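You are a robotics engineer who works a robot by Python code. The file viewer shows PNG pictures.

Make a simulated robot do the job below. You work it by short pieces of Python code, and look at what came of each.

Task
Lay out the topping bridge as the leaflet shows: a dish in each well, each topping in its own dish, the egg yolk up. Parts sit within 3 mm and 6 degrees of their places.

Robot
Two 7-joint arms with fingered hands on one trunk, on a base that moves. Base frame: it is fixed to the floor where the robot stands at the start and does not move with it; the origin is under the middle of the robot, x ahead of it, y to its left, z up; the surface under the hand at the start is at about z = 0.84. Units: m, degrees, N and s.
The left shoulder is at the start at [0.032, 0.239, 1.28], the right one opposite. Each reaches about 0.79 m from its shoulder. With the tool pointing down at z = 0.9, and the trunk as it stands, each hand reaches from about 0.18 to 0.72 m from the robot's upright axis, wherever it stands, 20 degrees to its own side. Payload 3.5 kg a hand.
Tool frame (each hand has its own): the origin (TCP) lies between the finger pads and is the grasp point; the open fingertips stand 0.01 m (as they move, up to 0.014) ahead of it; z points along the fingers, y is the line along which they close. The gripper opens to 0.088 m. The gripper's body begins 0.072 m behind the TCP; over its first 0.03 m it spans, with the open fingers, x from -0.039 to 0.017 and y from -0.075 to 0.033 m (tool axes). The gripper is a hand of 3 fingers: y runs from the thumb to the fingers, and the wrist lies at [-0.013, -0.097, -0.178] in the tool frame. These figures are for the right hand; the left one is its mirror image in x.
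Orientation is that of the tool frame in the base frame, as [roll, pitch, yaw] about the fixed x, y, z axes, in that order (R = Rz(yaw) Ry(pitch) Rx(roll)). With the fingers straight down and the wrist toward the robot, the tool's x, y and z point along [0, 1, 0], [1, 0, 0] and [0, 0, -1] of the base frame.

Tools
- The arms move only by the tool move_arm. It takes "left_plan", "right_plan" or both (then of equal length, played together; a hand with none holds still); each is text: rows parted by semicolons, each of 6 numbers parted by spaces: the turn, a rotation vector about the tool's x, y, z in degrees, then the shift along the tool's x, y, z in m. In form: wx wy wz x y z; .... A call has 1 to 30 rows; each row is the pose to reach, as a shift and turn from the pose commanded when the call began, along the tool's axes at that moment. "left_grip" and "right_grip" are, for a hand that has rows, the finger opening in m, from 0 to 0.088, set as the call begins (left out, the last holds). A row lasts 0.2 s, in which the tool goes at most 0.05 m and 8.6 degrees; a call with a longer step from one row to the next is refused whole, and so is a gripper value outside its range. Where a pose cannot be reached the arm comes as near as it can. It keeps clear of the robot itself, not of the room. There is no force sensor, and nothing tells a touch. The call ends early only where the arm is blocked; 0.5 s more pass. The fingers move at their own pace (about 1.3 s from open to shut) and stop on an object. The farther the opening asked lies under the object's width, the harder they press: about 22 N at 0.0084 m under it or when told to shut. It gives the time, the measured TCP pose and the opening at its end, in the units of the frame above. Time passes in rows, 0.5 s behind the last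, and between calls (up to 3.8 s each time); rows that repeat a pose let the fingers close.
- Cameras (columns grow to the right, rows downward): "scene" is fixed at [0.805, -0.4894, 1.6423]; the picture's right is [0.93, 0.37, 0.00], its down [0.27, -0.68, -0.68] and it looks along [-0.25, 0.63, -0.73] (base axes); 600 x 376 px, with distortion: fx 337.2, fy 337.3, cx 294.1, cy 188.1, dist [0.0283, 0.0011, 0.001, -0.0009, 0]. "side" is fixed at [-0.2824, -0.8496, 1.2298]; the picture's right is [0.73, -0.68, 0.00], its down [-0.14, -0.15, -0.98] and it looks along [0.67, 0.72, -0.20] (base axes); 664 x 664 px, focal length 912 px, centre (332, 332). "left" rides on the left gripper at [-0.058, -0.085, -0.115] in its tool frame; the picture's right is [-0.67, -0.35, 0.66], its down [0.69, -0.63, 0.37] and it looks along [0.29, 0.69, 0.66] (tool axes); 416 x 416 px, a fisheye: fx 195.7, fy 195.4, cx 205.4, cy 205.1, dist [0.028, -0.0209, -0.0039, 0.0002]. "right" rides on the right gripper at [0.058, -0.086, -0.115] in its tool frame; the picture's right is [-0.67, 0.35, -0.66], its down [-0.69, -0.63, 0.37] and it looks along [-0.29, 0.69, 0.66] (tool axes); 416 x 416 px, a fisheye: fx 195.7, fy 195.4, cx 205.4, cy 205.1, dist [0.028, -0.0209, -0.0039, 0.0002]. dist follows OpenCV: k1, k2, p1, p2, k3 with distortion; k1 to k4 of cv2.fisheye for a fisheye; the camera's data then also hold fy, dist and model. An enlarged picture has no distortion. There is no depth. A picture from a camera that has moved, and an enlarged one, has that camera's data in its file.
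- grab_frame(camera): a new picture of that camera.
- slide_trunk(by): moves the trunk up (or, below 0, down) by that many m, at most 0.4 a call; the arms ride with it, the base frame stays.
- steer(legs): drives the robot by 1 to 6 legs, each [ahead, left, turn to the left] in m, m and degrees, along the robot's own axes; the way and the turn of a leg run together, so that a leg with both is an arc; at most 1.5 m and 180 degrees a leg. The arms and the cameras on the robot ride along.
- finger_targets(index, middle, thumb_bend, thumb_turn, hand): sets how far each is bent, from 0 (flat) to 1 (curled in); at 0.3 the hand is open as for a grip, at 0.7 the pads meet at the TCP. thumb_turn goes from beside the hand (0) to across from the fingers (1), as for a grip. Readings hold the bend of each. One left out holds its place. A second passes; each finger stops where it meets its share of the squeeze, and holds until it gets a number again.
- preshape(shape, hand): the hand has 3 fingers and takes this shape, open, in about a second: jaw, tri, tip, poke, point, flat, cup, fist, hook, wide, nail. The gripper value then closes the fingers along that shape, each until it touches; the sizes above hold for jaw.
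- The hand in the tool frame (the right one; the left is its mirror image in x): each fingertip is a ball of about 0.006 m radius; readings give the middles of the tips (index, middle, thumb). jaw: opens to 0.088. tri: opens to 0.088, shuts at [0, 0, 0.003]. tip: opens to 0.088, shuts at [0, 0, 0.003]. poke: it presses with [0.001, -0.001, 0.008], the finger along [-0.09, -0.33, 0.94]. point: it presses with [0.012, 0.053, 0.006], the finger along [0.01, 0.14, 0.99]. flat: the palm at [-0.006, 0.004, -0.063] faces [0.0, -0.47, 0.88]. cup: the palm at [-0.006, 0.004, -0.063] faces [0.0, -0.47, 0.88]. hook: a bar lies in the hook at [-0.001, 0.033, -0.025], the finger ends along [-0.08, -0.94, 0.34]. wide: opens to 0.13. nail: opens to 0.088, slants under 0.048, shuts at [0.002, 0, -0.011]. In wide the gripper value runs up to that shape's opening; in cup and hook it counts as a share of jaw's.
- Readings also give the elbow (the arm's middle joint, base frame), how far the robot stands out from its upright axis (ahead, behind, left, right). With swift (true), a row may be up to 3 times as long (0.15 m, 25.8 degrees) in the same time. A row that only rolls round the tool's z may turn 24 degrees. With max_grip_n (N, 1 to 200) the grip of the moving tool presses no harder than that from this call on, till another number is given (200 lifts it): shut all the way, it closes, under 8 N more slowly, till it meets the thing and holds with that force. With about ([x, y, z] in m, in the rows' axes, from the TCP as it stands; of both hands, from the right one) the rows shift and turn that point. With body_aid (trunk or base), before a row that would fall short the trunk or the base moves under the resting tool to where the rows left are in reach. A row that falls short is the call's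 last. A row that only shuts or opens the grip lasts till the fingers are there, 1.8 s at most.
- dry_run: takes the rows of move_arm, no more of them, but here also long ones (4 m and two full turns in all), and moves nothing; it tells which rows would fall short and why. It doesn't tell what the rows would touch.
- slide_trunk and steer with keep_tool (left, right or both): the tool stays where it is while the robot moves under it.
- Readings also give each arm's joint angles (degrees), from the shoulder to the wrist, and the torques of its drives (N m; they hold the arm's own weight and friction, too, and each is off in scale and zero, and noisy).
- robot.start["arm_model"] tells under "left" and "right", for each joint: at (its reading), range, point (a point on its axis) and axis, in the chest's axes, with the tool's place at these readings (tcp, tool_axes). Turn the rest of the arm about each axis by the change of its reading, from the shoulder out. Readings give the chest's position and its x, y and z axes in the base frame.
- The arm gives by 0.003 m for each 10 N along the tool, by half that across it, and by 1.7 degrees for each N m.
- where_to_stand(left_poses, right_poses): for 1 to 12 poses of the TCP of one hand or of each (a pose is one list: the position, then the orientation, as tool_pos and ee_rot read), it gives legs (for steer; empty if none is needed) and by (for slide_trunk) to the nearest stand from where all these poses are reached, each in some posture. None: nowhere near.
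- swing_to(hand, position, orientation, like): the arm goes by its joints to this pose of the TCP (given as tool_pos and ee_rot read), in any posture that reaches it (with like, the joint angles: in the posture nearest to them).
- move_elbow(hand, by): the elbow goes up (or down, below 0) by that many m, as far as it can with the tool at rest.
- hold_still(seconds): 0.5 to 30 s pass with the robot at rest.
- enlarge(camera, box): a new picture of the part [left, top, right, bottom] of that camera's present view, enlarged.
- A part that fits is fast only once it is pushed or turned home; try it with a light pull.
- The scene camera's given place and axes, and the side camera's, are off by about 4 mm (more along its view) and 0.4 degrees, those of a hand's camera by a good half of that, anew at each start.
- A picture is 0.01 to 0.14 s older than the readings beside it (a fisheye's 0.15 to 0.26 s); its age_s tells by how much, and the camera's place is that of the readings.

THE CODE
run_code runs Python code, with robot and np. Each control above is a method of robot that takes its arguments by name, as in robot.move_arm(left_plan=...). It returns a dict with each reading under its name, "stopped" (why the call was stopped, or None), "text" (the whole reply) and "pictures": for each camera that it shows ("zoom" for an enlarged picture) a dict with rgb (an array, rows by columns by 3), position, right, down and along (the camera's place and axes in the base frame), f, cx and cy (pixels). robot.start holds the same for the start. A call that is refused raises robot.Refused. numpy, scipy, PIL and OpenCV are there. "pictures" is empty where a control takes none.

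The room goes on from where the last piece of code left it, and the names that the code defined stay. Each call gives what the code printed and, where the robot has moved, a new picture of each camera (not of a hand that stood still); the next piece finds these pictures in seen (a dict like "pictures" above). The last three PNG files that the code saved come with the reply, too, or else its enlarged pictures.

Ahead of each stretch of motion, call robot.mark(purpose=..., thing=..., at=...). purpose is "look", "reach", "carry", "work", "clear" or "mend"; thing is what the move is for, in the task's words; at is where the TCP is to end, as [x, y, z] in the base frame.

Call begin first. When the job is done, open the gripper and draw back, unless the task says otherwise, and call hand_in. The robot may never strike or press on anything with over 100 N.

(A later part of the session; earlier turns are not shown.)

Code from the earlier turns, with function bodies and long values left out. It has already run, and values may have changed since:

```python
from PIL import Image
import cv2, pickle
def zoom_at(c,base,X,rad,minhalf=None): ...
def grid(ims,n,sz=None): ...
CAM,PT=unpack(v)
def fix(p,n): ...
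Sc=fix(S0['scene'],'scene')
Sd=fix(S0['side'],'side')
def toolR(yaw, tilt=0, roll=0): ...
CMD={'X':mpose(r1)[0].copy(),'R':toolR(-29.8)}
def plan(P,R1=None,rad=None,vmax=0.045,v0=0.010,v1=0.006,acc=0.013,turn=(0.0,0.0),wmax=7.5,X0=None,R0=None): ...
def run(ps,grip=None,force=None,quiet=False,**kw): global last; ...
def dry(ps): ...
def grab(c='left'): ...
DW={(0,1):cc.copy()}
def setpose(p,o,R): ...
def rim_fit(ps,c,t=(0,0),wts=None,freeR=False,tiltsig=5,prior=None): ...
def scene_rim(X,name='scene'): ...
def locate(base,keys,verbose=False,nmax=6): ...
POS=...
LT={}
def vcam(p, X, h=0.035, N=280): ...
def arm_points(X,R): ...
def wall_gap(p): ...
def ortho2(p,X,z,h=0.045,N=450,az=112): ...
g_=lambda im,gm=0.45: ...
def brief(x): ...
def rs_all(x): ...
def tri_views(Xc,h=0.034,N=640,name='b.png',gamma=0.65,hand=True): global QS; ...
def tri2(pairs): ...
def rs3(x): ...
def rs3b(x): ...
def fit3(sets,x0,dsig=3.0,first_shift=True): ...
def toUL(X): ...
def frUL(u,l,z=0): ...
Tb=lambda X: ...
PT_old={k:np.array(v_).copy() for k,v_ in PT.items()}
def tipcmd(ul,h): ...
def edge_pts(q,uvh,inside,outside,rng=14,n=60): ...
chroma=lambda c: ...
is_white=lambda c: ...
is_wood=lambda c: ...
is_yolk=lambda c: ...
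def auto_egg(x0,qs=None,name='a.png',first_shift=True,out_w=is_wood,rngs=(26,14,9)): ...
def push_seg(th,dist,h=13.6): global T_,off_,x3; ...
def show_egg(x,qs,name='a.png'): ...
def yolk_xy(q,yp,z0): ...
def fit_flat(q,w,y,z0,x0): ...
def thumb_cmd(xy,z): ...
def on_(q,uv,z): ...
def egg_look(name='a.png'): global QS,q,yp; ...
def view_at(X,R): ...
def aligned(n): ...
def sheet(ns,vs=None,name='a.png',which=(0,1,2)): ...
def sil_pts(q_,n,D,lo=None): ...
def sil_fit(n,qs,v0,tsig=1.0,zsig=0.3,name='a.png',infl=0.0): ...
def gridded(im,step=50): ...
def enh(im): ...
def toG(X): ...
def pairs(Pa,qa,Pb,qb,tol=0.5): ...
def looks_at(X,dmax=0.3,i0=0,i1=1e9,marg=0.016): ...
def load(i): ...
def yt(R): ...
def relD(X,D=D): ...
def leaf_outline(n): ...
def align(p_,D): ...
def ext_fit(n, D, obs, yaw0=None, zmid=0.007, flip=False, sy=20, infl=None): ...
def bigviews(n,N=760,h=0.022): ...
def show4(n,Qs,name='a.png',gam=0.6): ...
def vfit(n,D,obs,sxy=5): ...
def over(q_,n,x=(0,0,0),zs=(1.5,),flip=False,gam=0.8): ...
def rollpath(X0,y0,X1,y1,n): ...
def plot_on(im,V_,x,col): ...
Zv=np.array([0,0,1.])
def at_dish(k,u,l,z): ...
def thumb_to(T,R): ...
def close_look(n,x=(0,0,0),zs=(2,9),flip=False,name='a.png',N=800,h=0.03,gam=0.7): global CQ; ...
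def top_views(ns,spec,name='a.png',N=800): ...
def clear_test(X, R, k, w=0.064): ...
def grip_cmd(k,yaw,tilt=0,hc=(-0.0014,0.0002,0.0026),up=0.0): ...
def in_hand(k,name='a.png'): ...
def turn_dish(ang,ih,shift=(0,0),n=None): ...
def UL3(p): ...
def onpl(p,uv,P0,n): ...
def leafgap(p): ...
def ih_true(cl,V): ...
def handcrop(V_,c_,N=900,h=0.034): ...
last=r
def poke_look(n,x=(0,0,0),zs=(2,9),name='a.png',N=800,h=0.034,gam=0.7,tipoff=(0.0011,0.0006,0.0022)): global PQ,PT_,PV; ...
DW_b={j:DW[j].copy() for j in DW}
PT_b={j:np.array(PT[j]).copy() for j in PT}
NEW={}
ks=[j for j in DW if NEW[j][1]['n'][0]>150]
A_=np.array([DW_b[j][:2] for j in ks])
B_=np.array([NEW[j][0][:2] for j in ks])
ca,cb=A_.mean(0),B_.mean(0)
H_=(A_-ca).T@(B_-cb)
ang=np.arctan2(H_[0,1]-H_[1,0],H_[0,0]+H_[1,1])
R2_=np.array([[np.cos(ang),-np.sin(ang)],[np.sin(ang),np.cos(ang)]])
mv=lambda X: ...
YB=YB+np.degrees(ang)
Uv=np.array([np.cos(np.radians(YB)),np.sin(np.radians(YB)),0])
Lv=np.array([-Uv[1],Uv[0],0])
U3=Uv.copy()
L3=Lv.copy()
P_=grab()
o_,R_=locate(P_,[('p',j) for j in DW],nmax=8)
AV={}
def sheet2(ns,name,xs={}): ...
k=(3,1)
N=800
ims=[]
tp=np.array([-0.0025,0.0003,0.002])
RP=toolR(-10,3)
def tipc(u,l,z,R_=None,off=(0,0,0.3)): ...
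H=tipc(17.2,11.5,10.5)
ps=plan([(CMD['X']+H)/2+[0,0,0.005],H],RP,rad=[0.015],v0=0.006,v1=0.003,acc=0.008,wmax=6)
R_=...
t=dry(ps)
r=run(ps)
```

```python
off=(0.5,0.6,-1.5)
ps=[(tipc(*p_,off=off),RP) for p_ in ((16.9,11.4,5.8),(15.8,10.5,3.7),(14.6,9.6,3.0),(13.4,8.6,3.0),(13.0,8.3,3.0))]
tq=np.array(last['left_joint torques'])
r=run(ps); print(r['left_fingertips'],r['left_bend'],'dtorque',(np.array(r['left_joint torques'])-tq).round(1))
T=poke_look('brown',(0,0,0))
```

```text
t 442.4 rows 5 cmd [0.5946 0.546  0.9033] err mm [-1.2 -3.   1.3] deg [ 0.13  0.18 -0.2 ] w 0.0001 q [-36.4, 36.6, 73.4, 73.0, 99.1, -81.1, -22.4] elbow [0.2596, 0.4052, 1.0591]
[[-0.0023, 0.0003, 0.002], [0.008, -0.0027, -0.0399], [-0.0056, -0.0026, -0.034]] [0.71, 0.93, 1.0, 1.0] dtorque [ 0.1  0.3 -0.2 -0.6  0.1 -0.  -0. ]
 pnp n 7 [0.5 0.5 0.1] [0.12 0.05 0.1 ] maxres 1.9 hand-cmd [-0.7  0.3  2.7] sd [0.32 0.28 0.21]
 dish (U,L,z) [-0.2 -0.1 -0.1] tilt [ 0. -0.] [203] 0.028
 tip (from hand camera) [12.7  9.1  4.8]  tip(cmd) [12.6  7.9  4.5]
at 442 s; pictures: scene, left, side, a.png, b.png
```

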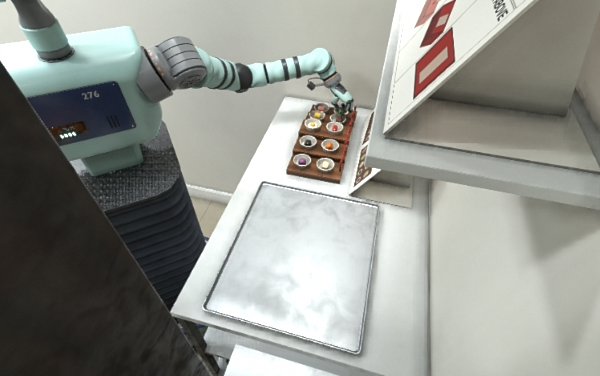

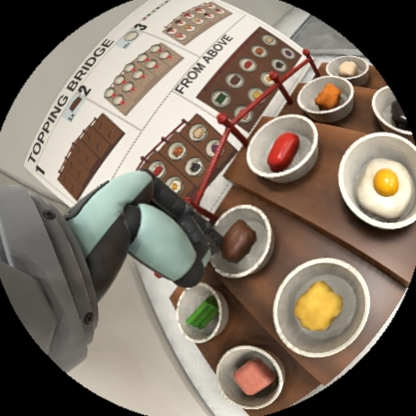

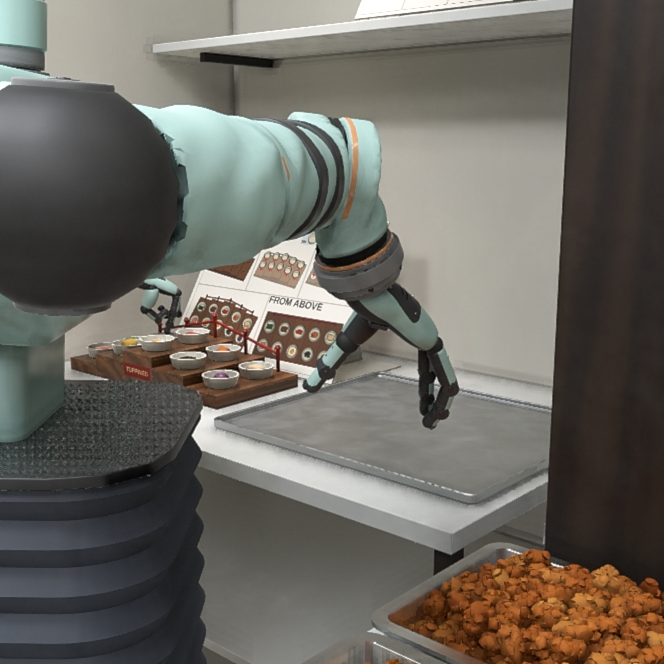

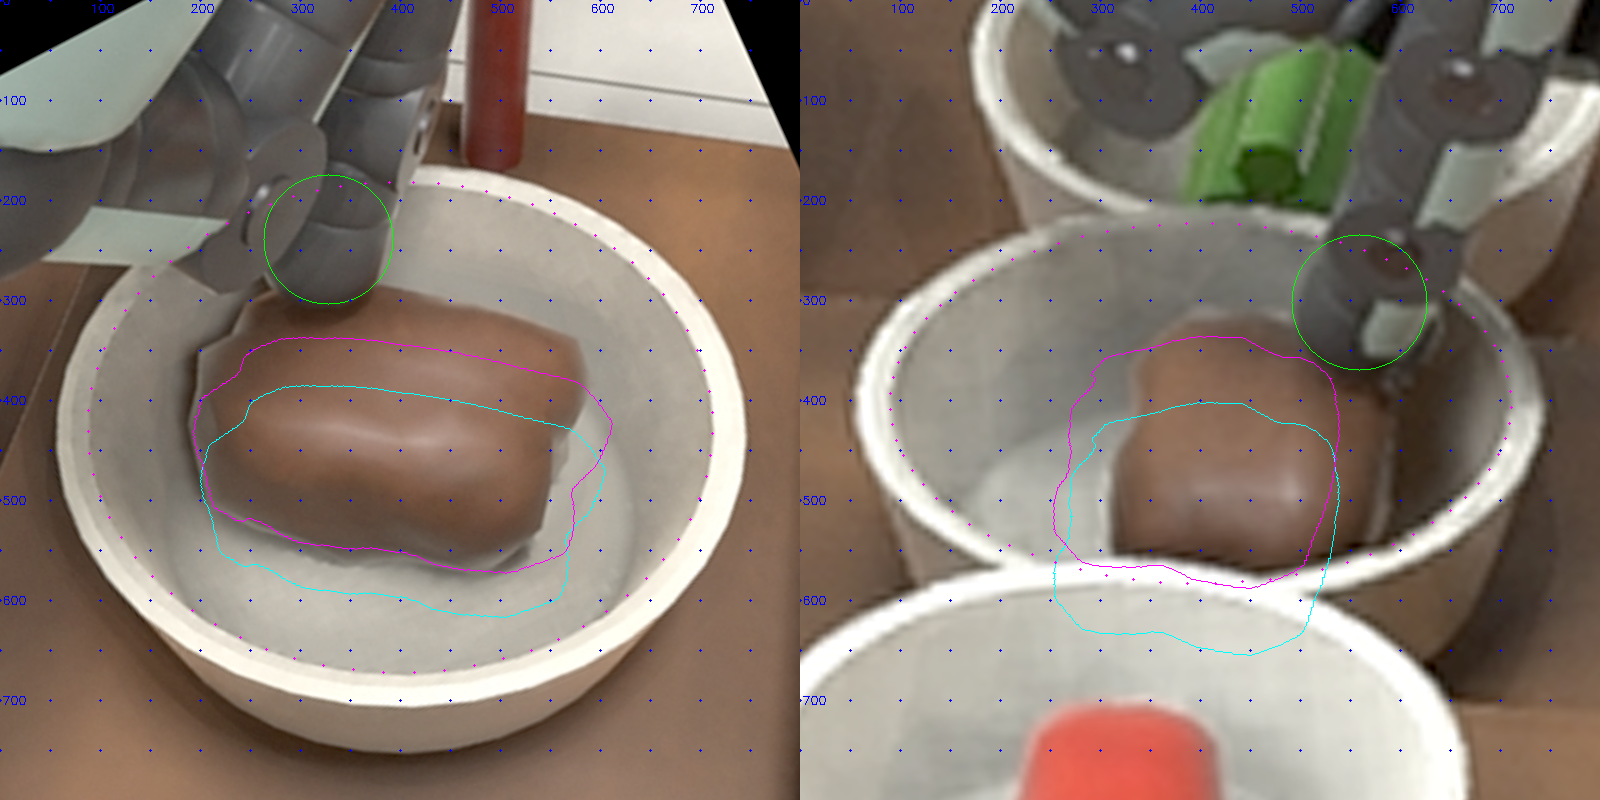

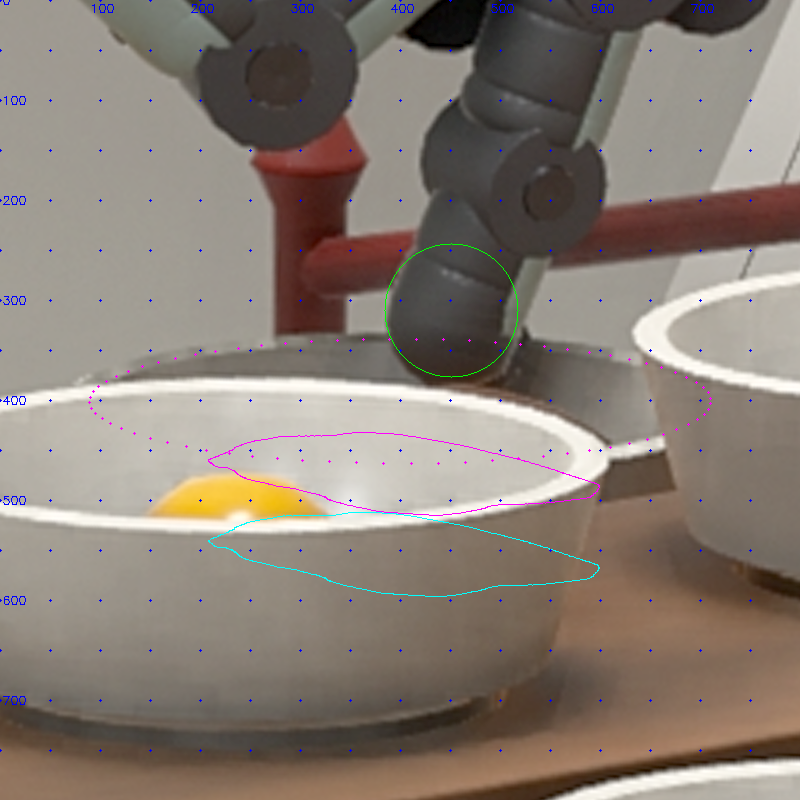

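```python
X0=CMD['X'].copy(); d=(-4.0*Uv-3.2*Lv-0.5*Zv)*1e-3
ps=[(X0+d*f_,RP) for f_ in (0.25,0.55,0.85,1.0,1.0)]
tq=np.array(last['left_joint torques'])
r=run(ps); print(r['left_fingertips'],r['left_bend'],'dtorque',(np.array(r['left_joint torques'])-tq).round(1))
T=poke_look('brown',(0,0,0))
```

```text
t 443.6 rows 5 cmd [0.591  0.5424 0.9028] err mm [-2.1 -2.9  2.8] deg [-0.06  0.21 -0.2 ] w 0.0001 q [-36.9, 35.5, 73.2, 75.0, 99.0, -81.0, -21.6] elbow [0.2556, 0.4062, 1.0571]
[[-0.0018, -0.0009, 0.0021], [0.008, -0.0027, -0.0399], [-0.0056, -0.0026, -0.034]] [0.71, 0.93, 1.0, 1.0] dtorque [ 0.  -1.5 -0.5  0.2 -0.3 -0.3 -0.1]
 pnp n 7 [ 1.3  0.4 -0.5] [0.05 0.06 0.13] maxres 2.0 hand-cmd [-0.9 -1.8  3.4] sd [0.32 0.29 0.22]
 dish (U,L,z) [-0.4 -0.4 -0.1] tilt [ 0.1 -0. ] [188] 0.026
 tip (from hand camera) [7.1 4.2 4.7]  tip(cmd) [7.5 5.5 3.8]
at 444 s; pictures: scene, left, side, a.png, b.png
```

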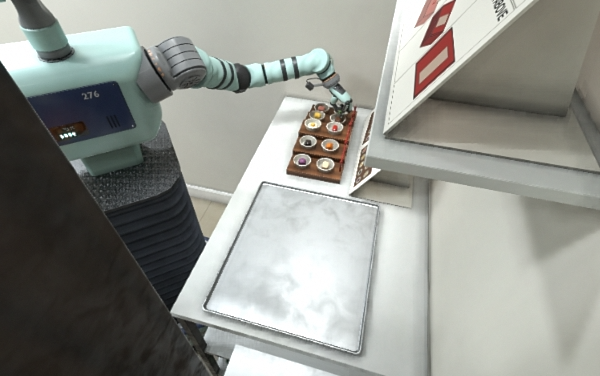

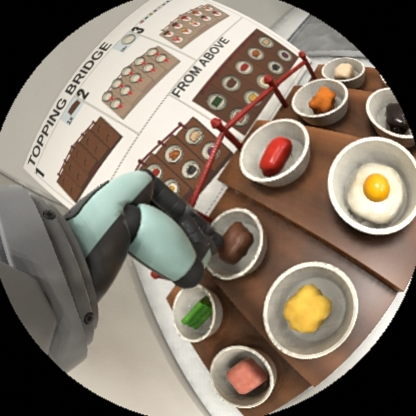

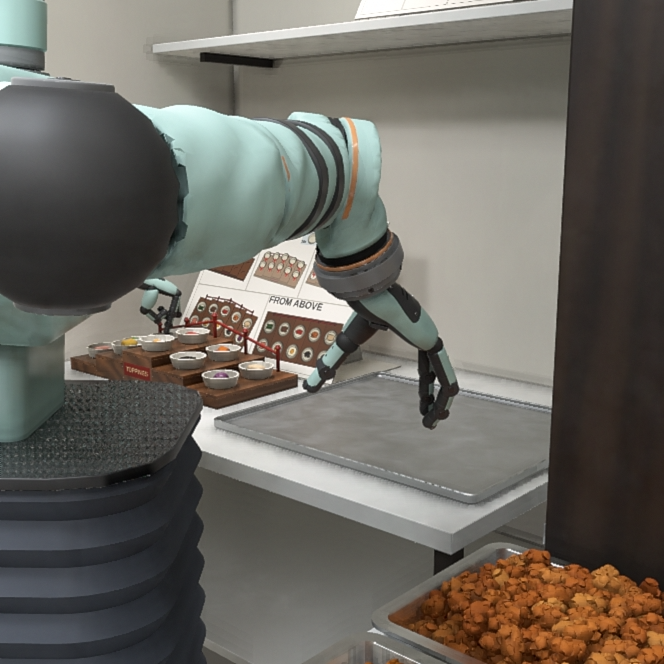

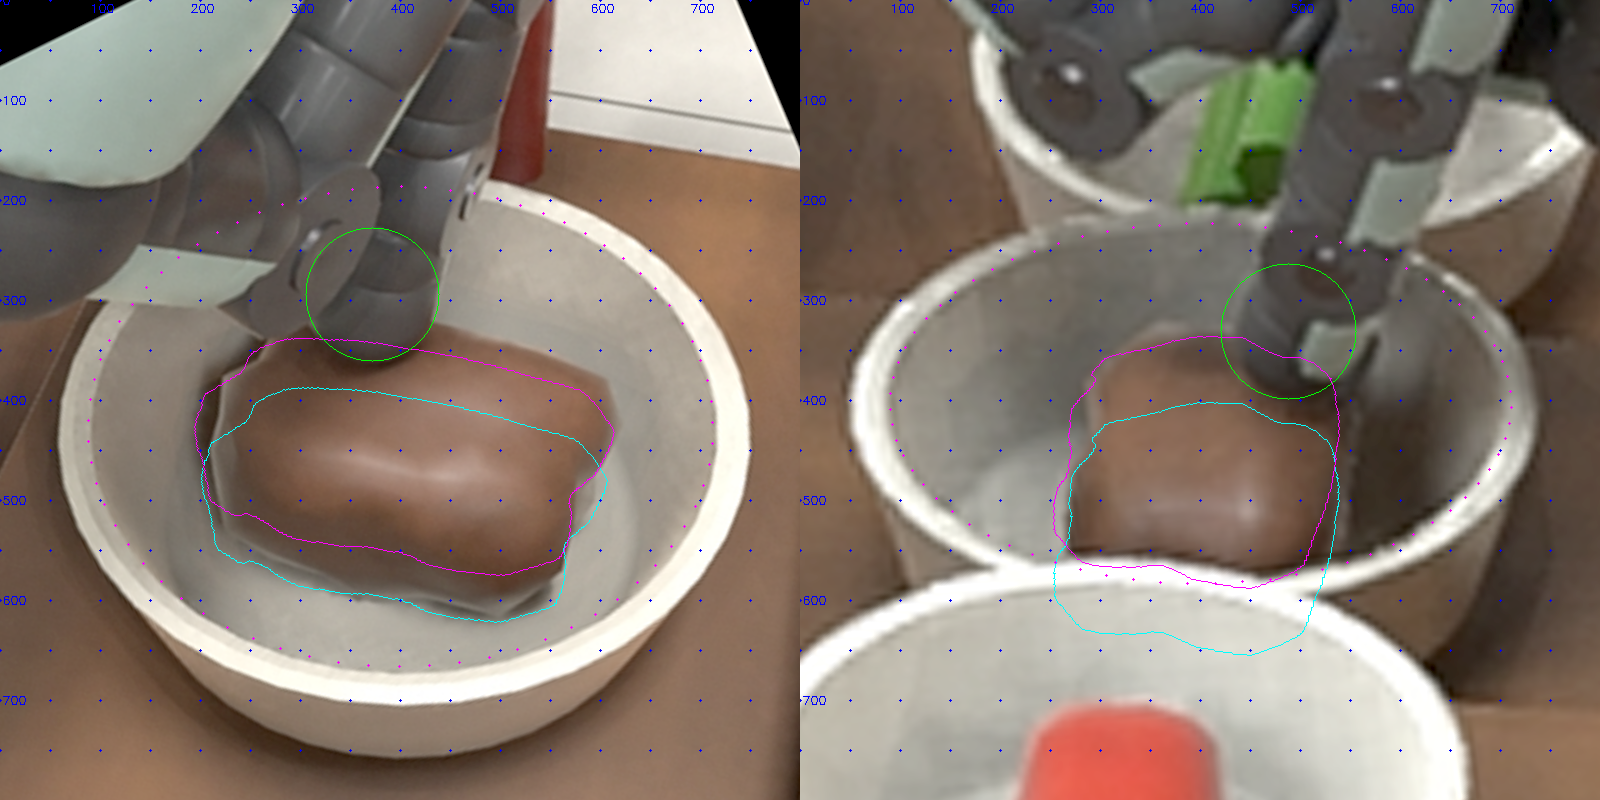

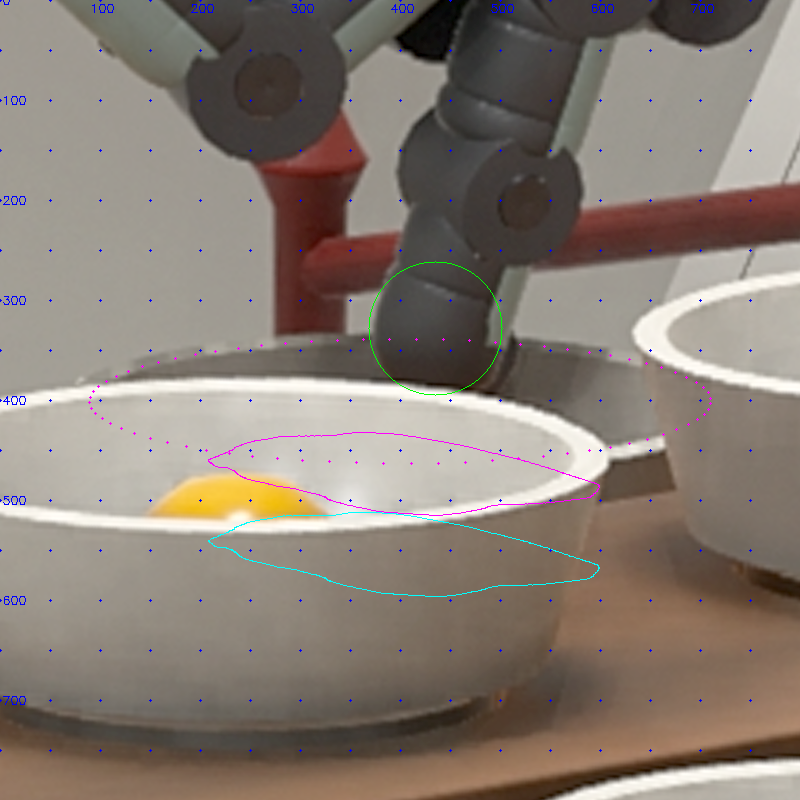

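```python
def ortho_over(V_,n,x,z,N=700,D_=None,flip=False):
    D_=DW[POS[n]] if D_ is None else D_
    im=g_(ortho2(V_,D_,D_[2]-0.0153+z*1e-3,h=0.025,N=N,az=YB),0.65).copy()
    Lo=leaf_outline(n)*(-1 if flip else 1); Lo=Lo*(1-0.6/np.linalg.norm(Lo,axis=1))[:,None]; a=np.radians(x[2]); Q_=Lo@np.array([[np.cos(a),np.sin(a)],[-np.sin(a),np.cos(a)]])+x[:2]
    cv2.polylines(im,[np.c_[N/2-Q_[:,1]*N/50,N/2-Q_[:,0]*N/50].round().astype(np.int32)],True,(0,255,255),1); return gridded(im)
Vn=PV
ims=[ortho_over(Vn,'brown',(0.7,-0.5,0),z) for z in (2.5,11.5)]+[ortho_over(AV['brown'][0],'brown',(4.2,3.3,0),z) for z in (2.5,11.5)]
Image.fromarray(grid(ims,2)).save('a.png')
```

```text
at 444 s; pictures: a.png
```

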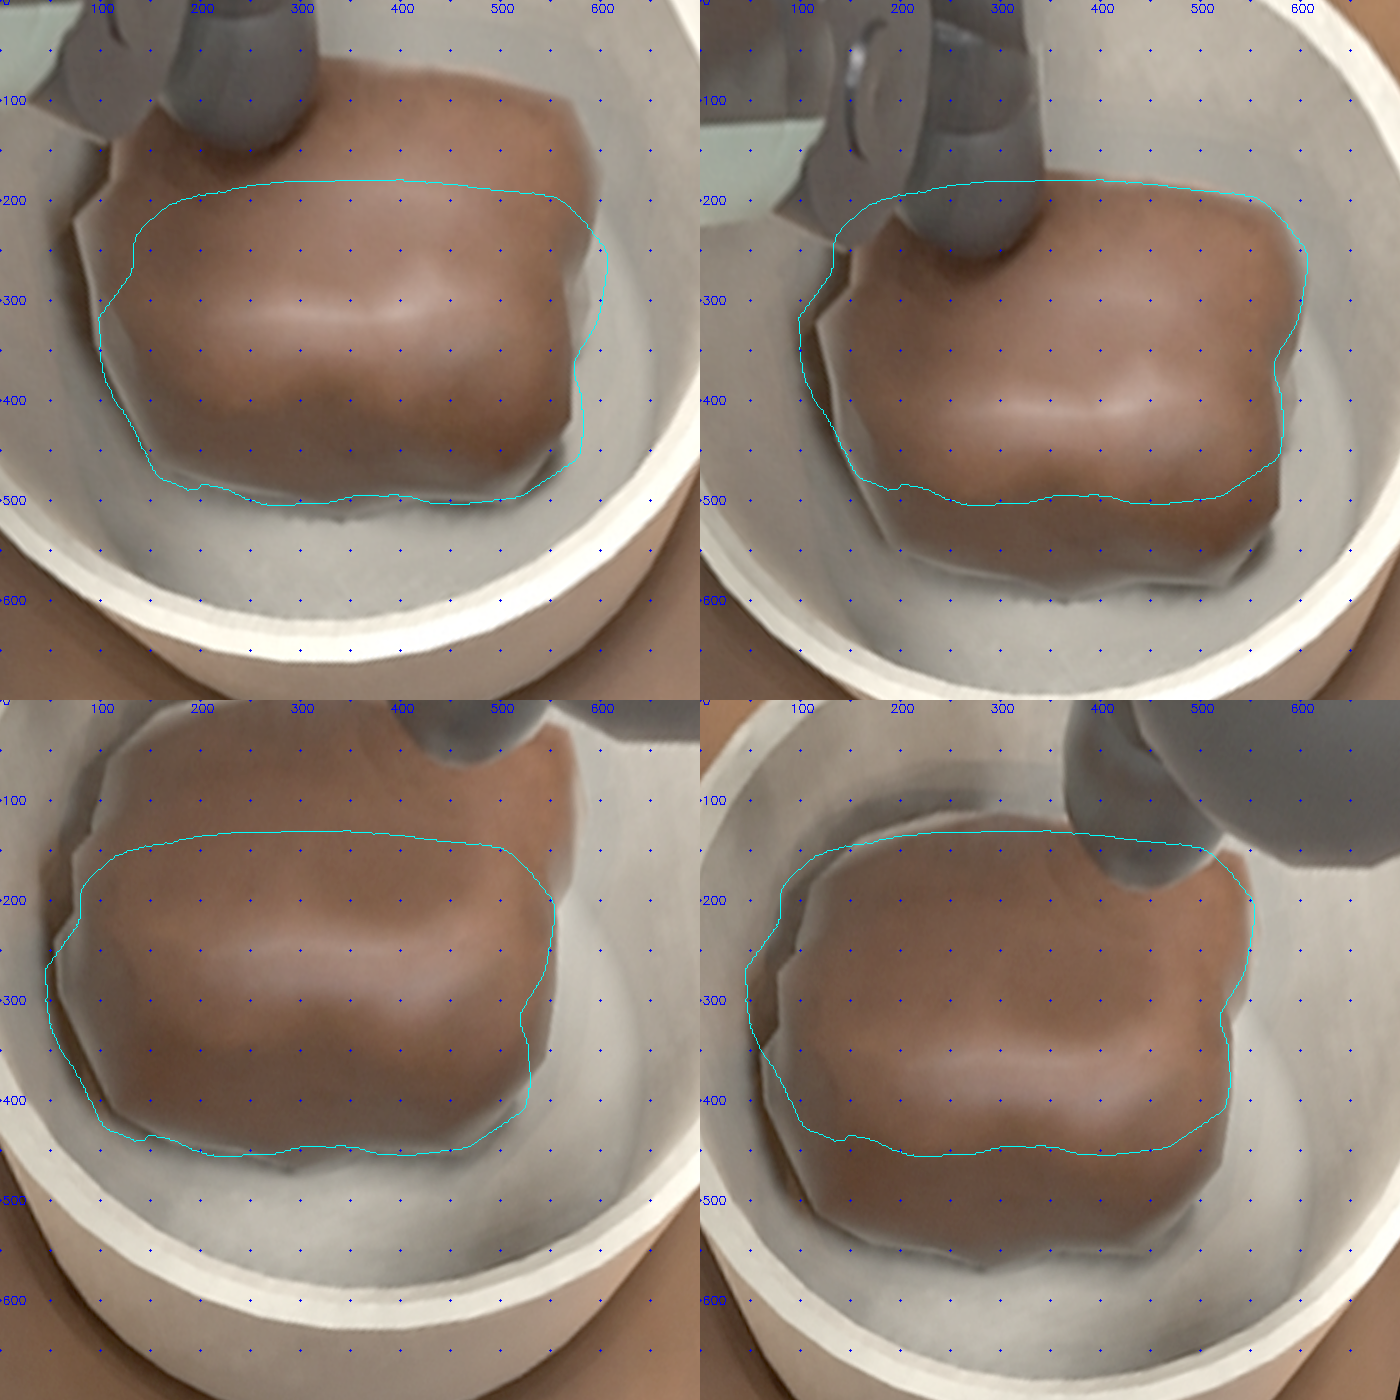

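```python
P_=grab(); o_,R_=locate(P_,[('p',j) for j in DW if j!=k],nmax=7); TT={}
ims=[]
for n,x,z in (('yellow',(2.0,1.0,0),9),('egg',(0,0,0),2),('pink',(0,0,0),6)):
    D_=DW[POS[n]]; Xc=D_-[0,0,0.007]; V=align(setpose(zoom_at('left',P_,Xc,0.036),o_,R_),D_); TT[n]=V
    d=V['position']-D_; print(n,'az(UL)',(np.degrees(np.arctan2(d[1],d[0]))-YB).round(),'el',np.degrees(np.arctan2(d[2],np.hypot(*d[:2]))).round())
    ims.append(ortho_over(V,n,x,z,N=650))
ims+=[gridded(cv2.resize(g_(LT[n],0.7),(650,650),interpolation=cv2.INTER_CUBIC)) for n in ('yellow','egg','pink')]
Image.fromarray(grid(ims,3)).save('a.png')
```

```text
pnp n 7 [ 1.3  0.4 -0.4] [0.04 0.05 0.13] maxres 2.0 hand-cmd [-0.9 -1.7  3.4] sd [0.32 0.28 0.22]
  align [ 0.1 -0.1 -0. ] [240] 0.061
yellow az(UL) -127.0 el 76.0
  align [ 0.1 -0.   0. ] [240] 0.062
egg az(UL) 109.0 el 60.0
  align [0.1 0.  0. ] [216] 0.048
pink az(UL) -101.0 el 52.0
at 444 s; pictures: a.png
```

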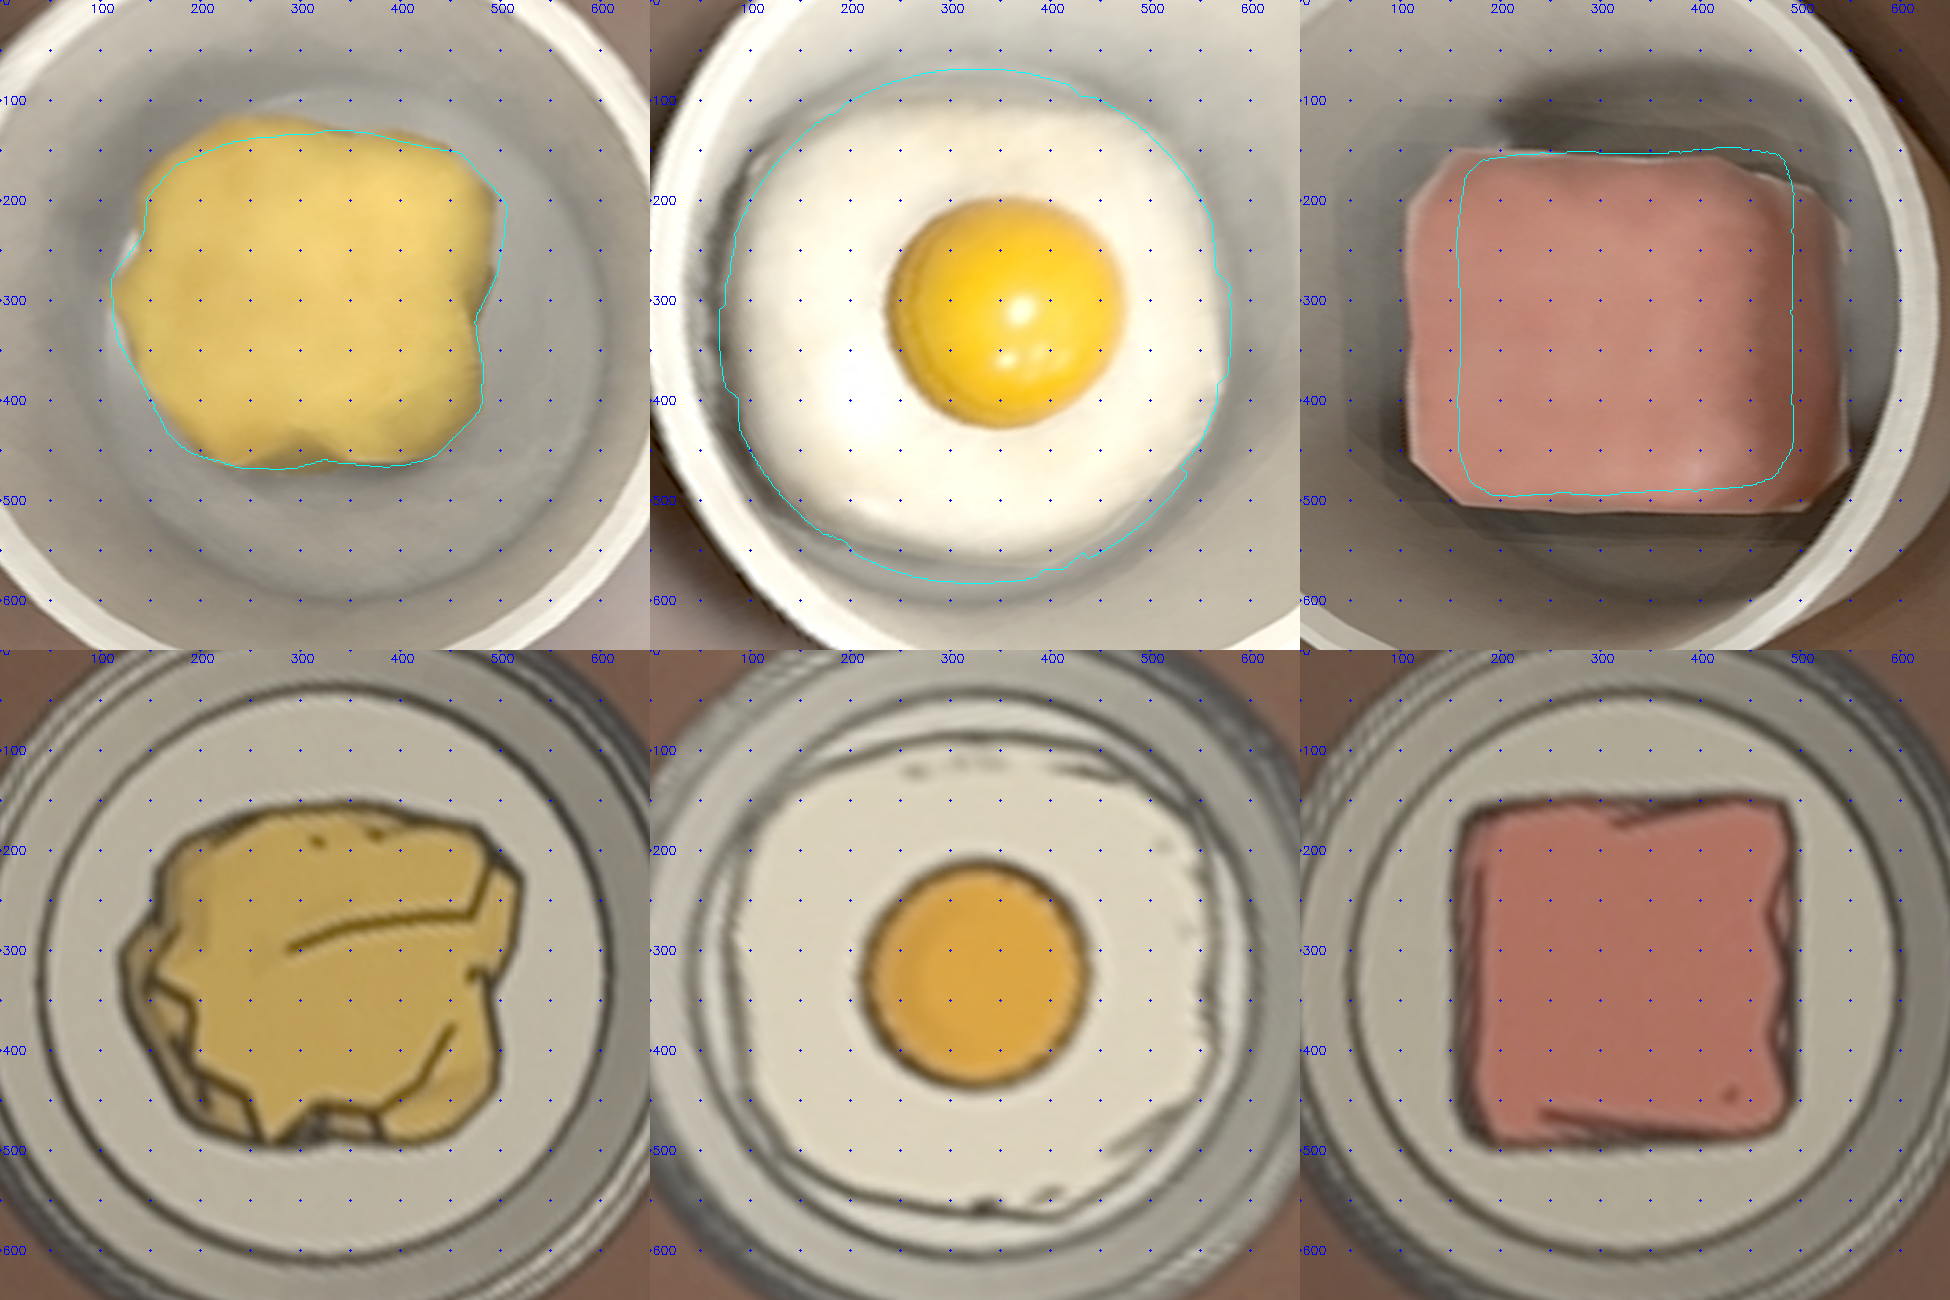

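```python
X0=CMD['X'].copy(); XF=np.array([0.44,0.42,1.05]); RF=toolR(10,3)
A1=X0+(0.2*Uv+0.2*Lv+2.5*Zv)*1e-3
ps=[(A1,RP)]+plan([A1+[0,0,0.085],XF],RF,rad=[(0.06,0.09)],v0=0.006,v1=0.012,acc=0.013,turn=(0.05,0.0),X0=A1,R0=RP)
for X_,R_ in ps:
    q,e,p=arm_points(X_,R_); print(X_.round(3),yt(R_),p[3].round(2),min(wall_gap(p)))
t=dry(ps); print(t); assert t.startswith('every')
robot.mark(purpose='clear',thing='the laid-out topping bridge',at=XF.tolist())
r=run(ps)
```

```text
[0.591 0.543 0.905] (-10.0, 3.0) [0.26 0.41 1.06] 0.123
[0.591 0.543 0.917] (-10.0, 3.0) [0.25 0.41 1.06] 0.123
[0.591 0.542 0.94 ] (-10.0, 3.0) [0.25 0.42 1.07] 0.124
[0.581 0.535 0.971] (-9.0, 3.0) [0.23 0.42 1.09] 0.132
[0.557 0.515 0.999] (-5.0, 3.0) [0.2  0.42 1.1 ] 0.155
[0.527 0.49  1.016] (-1.0, 3.0) [0.16 0.42 1.1 ] 0.183
[0.496 0.465 1.028] (4.0, 3.0) [0.12 0.41 1.11] 0.213
[0.47  0.445 1.038] (7.0, 3.0) [0.1  0.39 1.12] 0.227
[0.452 0.43  1.045] (9.0, 3.0) [0.08 0.38 1.11] 0.239
[0.44 0.42 1.05] (10.0, 3.0) [0.07 0.37 1.11] 0.247
every row is in reach
t 446.8 rows 10 cmd [0.44 0.42 1.05] err mm [-1.4 -3.8  1.5] deg [-0.03  0.2   0.1 ] w 0.0001 q [-51.9, 9.6, 91.3, 136.9, 104.5, -103.5, 35.7] elbow [0.0956, 0.3578, 1.0666]
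at 447 s; pictures: scene, left, side
```

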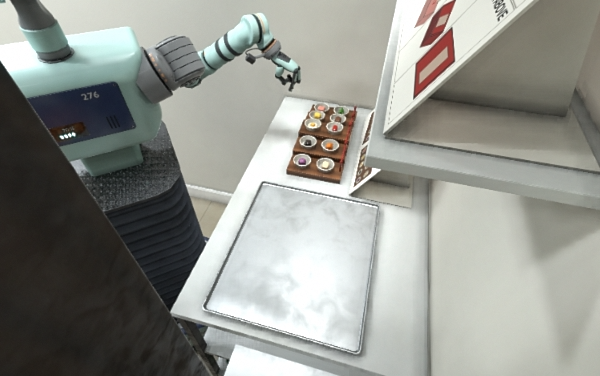

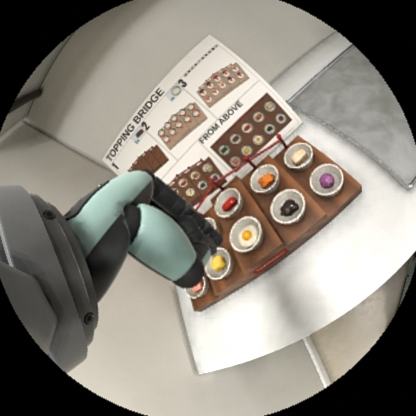

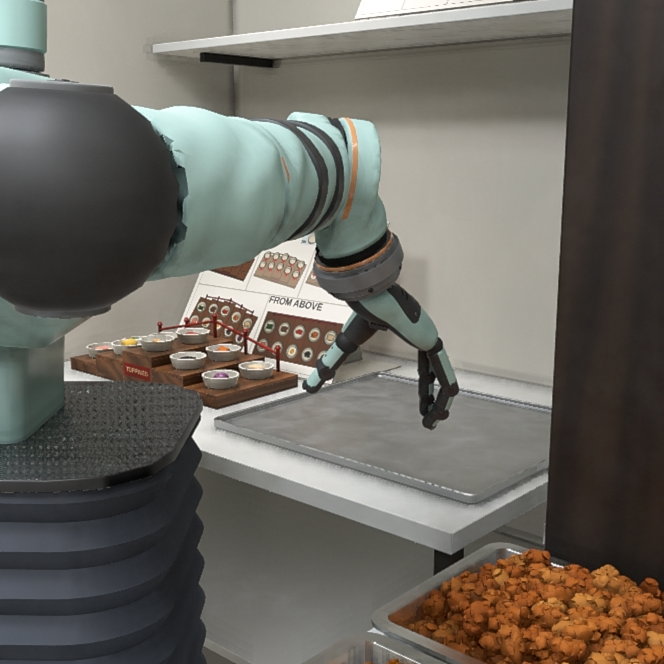

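```python
for j in sorted(DW):
    z=fix(zoom_at('scene',Sc,DW[j],0.045),'scene'); zz=fix(zoom_at('side',Sd,DW[j],0.045),'side')
    c2,t_,inf=scene_rim(DW[j]); c3,t3,inf3=rim_fit([z,zz],c2)
    print(j,'vs well (U,L,z)',relD(c2,PT[('w',j)]+[0.0003,-0.0005,0.0197]),'height',round((c3[2]-DW[j][2])*1e3,1),'tilt',t3.round(1),inf['n'],inf['med'])
    if inf['n'][0]>120 and inf['med']<0.2: DW[j]=c2
SV={}
for n in POS:
    D_=DW[POS[n]]; Xc=D_-[0,0,0.007]; SV[n]=vcam(fix(zoom_at('scene',Sc,Xc,0.036),'scene'),Xc,0.03,700)
Image.fromarray(np.hstack([gridded(over(SV[n],n,(0,0,0),(2,9),gam=0.75)) for n in ('brown','green')])).save('a.png')
```

```text
(0, 0) vs well (U,L,z) [1.3 0.  0. ] height -0.1 tilt [0. 0.] [237] 0.094
(0, 1) vs well (U,L,z) [ 1.4  1.  -0. ] height -0.1 tilt [ 0.1 -0. ] [239] 0.102
(1, 0) vs well (U,L,z) [ 1.4 -0.2  0. ] height -0.1 tilt [ 0.1 -0. ] [239] 0.091
(1, 1) vs well (U,L,z) [ 0.1  0.6 -0. ] height -0.0 tilt [ 0.1 -0. ] [239] 0.093
(2, 0) vs well (U,L,z) [ 0.  -0.9 -0. ] height -0.1 tilt [0.1 0. ] [229] 0.123
(2, 1) vs well (U,L,z) [-0.1  0.7 -0. ] height -0.1 tilt [ 0.1 -0.1] [234] 0.105
(3, 0) vs well (U,L,z) [-1.3 -0.9  0. ] height -0.1 tilt [-0.  0.] [216] 0.12
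(3, 1) vs well (U,L,z) [-1.3 -0.4 -0. ] height -0.2 tilt [ 0.1 -0. ] [212] 0.121
(4, 0) vs well (U,L,z) [0.3 0.1 0. ] height -0.1 tilt [-0.1  0. ] [214] 0.115
(4, 1) vs well (U,L,z) [-0.9  0.6 -0. ] height 0.0 tilt [0. 0.] [207] 0.12
at 447 s; pictures: a.png
```

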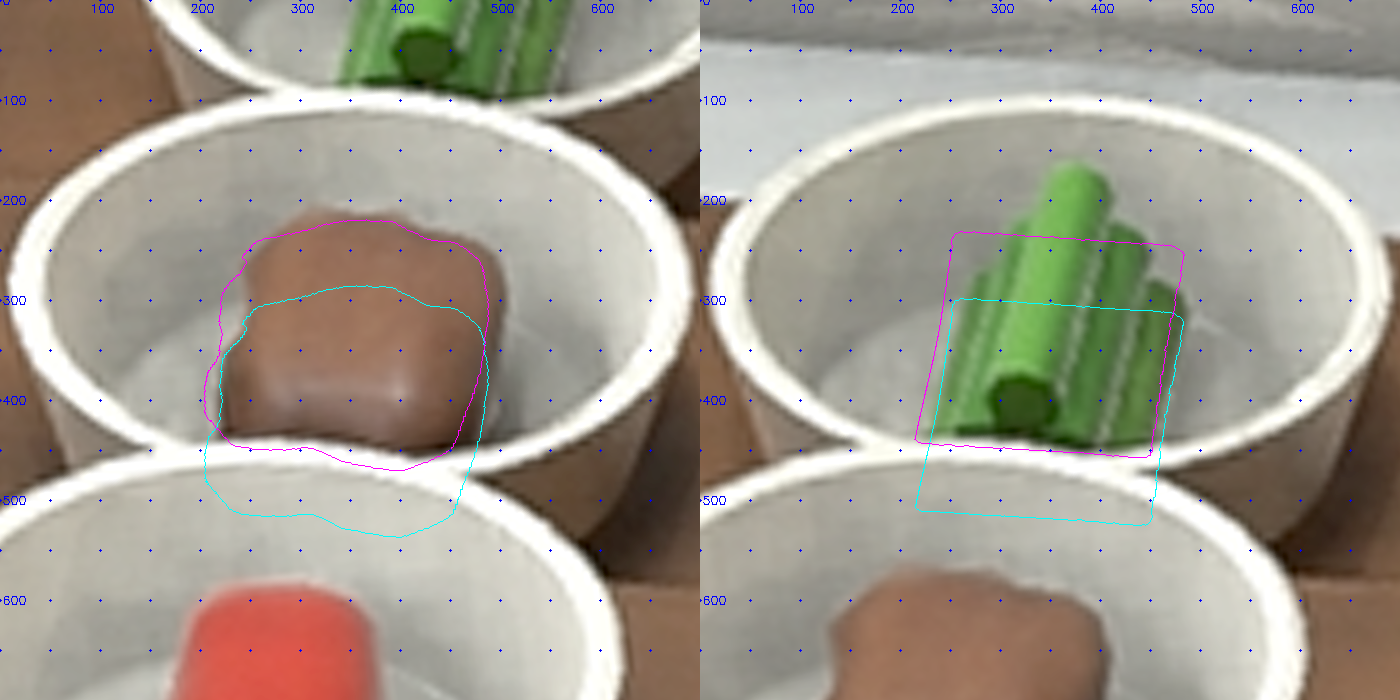

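```python
r=robot.preshape(shape='jaw',hand='left'); last=r; print(r['left_width'],r['left_shape'],r['left_bend'],r['right_width'],r['stopped'])
P_=grab(); o_,R_=locate(P_,[('p',j) for j in DW],nmax=8); FVW={}
order_=['green','brown','red','orange','tan','pink','yellow','egg','black','purple']
for n in order_:
    D_=DW[POS[n]]; Xc=D_-[0,0,0.007]; FVW[n]=setpose(zoom_at('left',P_,Xc,0.036),o_,R_)
ims=[]
for n in order_:
    q_=vcam(FVW[n],DW[POS[n]]-[0,0,0.007],0.03,400); ims.append(over(q_,n,(0,0,0),(7,) if n!='egg' else (2,),gam=0.8))
Image.fromarray(grid(ims,5)).save('a.png')
ctr=np.mean([DW[j] for j in DW],0)
zl_f=setpose(zoom_at('left',P_,ctr+Uv*0.07+[0,0,0.02],0.26),o_,R_); 
Image.fromarray(vcam(zl_f,ctr+Uv*0.06+[0,0,0.02],0.22,1000)['rgb']).save('b.png')
```

```text
0.0797 jaw [0.33, 0.36, 0.33, 0.97] 0.088 None
 pnp n 8 [ 0.4 -0.8  0. ] [0.01 0.01 0.11] maxres 1.2 hand-cmd [-1.  -2.2  2.7] sd [0.64 0.72 0.61]
at 448 s; pictures: scene, left, side, a.png, b.png
```

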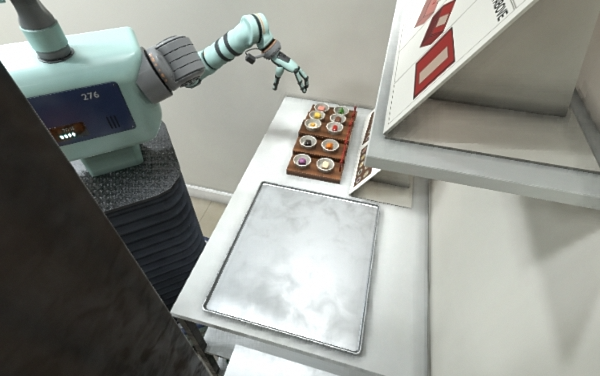

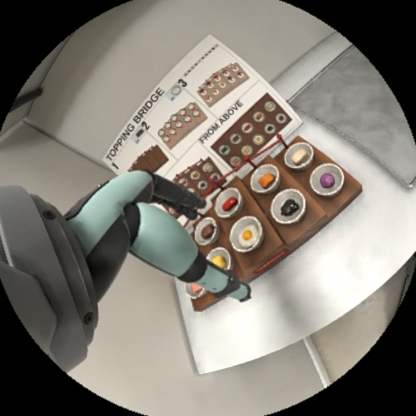

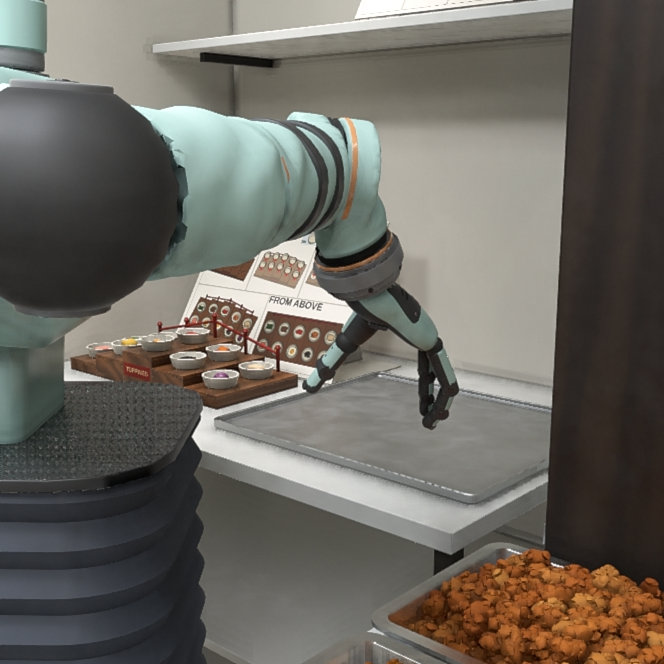

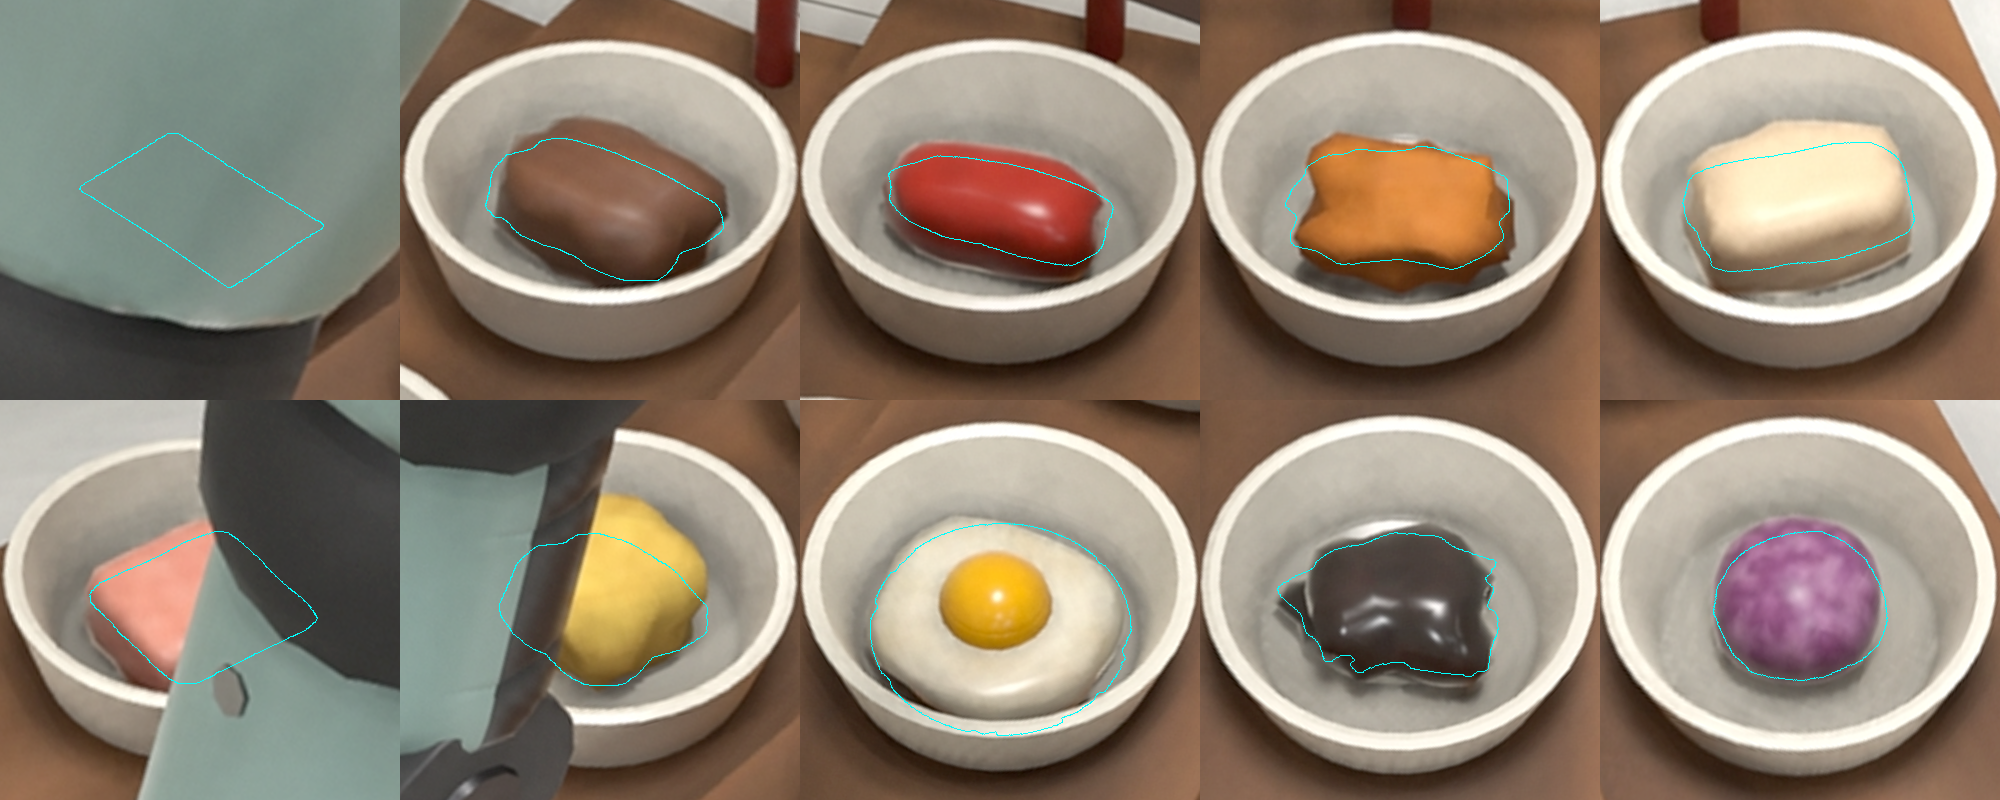

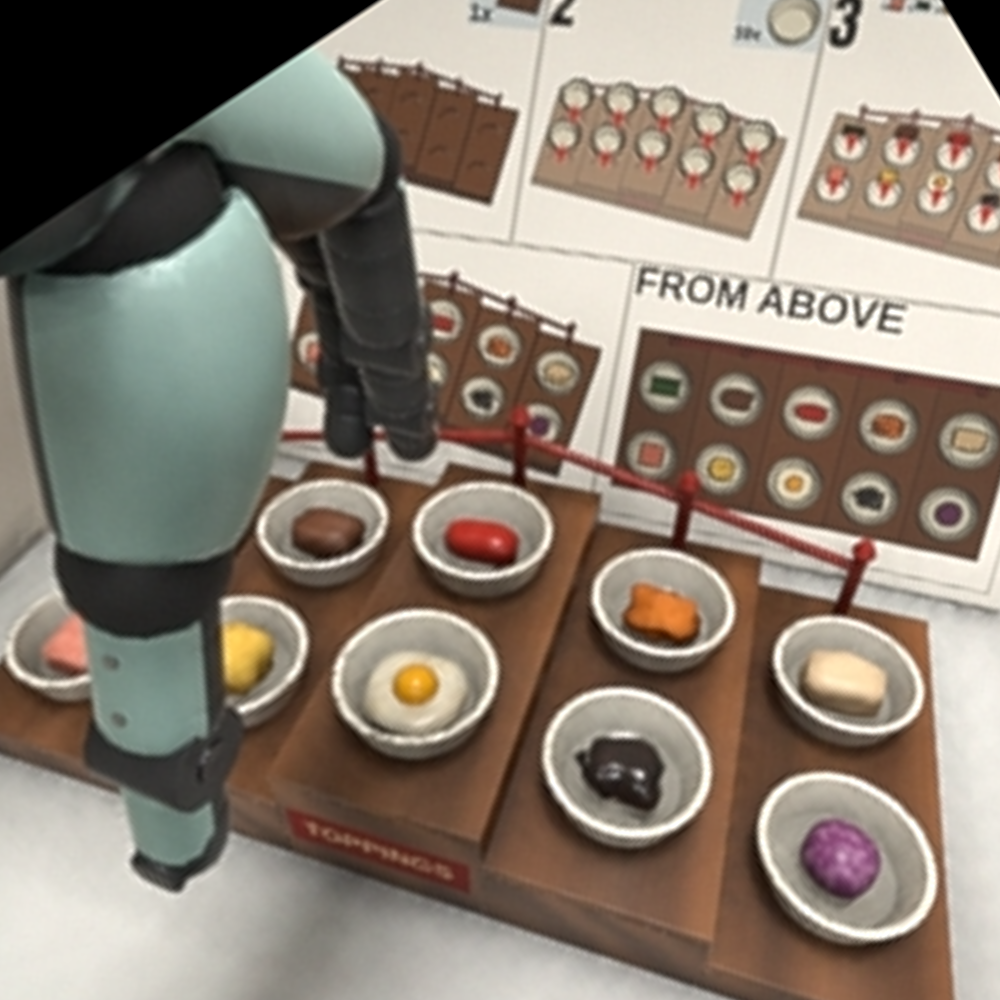

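```python
spec={'brown':((1.4,-0.2,0),7),'red':((0.5,1.0,0),7),'orange':((-1.2,-0.5,0),9),'tan':((0,0,0),7),'black':((0,0,0),5)}
ims=[ortho_over(align(FVW[n],DW[POS[n]]),n,*spec[n],N=600) for n in spec]
ims+=[gridded(cv2.resize(g_(LT['orange'],0.7),(600,600),interpolation=cv2.INTER_CUBIC))]
Image.fromarray(grid(ims,3)).save('a.png')
```

```text
align [-0. -0. -0.] [240] 0.052
  align [ 0.2 -0.2  0.1] [240] 0.058
  align [-0.1 -0.2 -0.1] [240] 0.055
  align [ 0.  -0.2  0.1] [240] 0.072
  align [-0.  -0.2 -0. ] [240] 0.045
at 448 s; pictures: a.png
```

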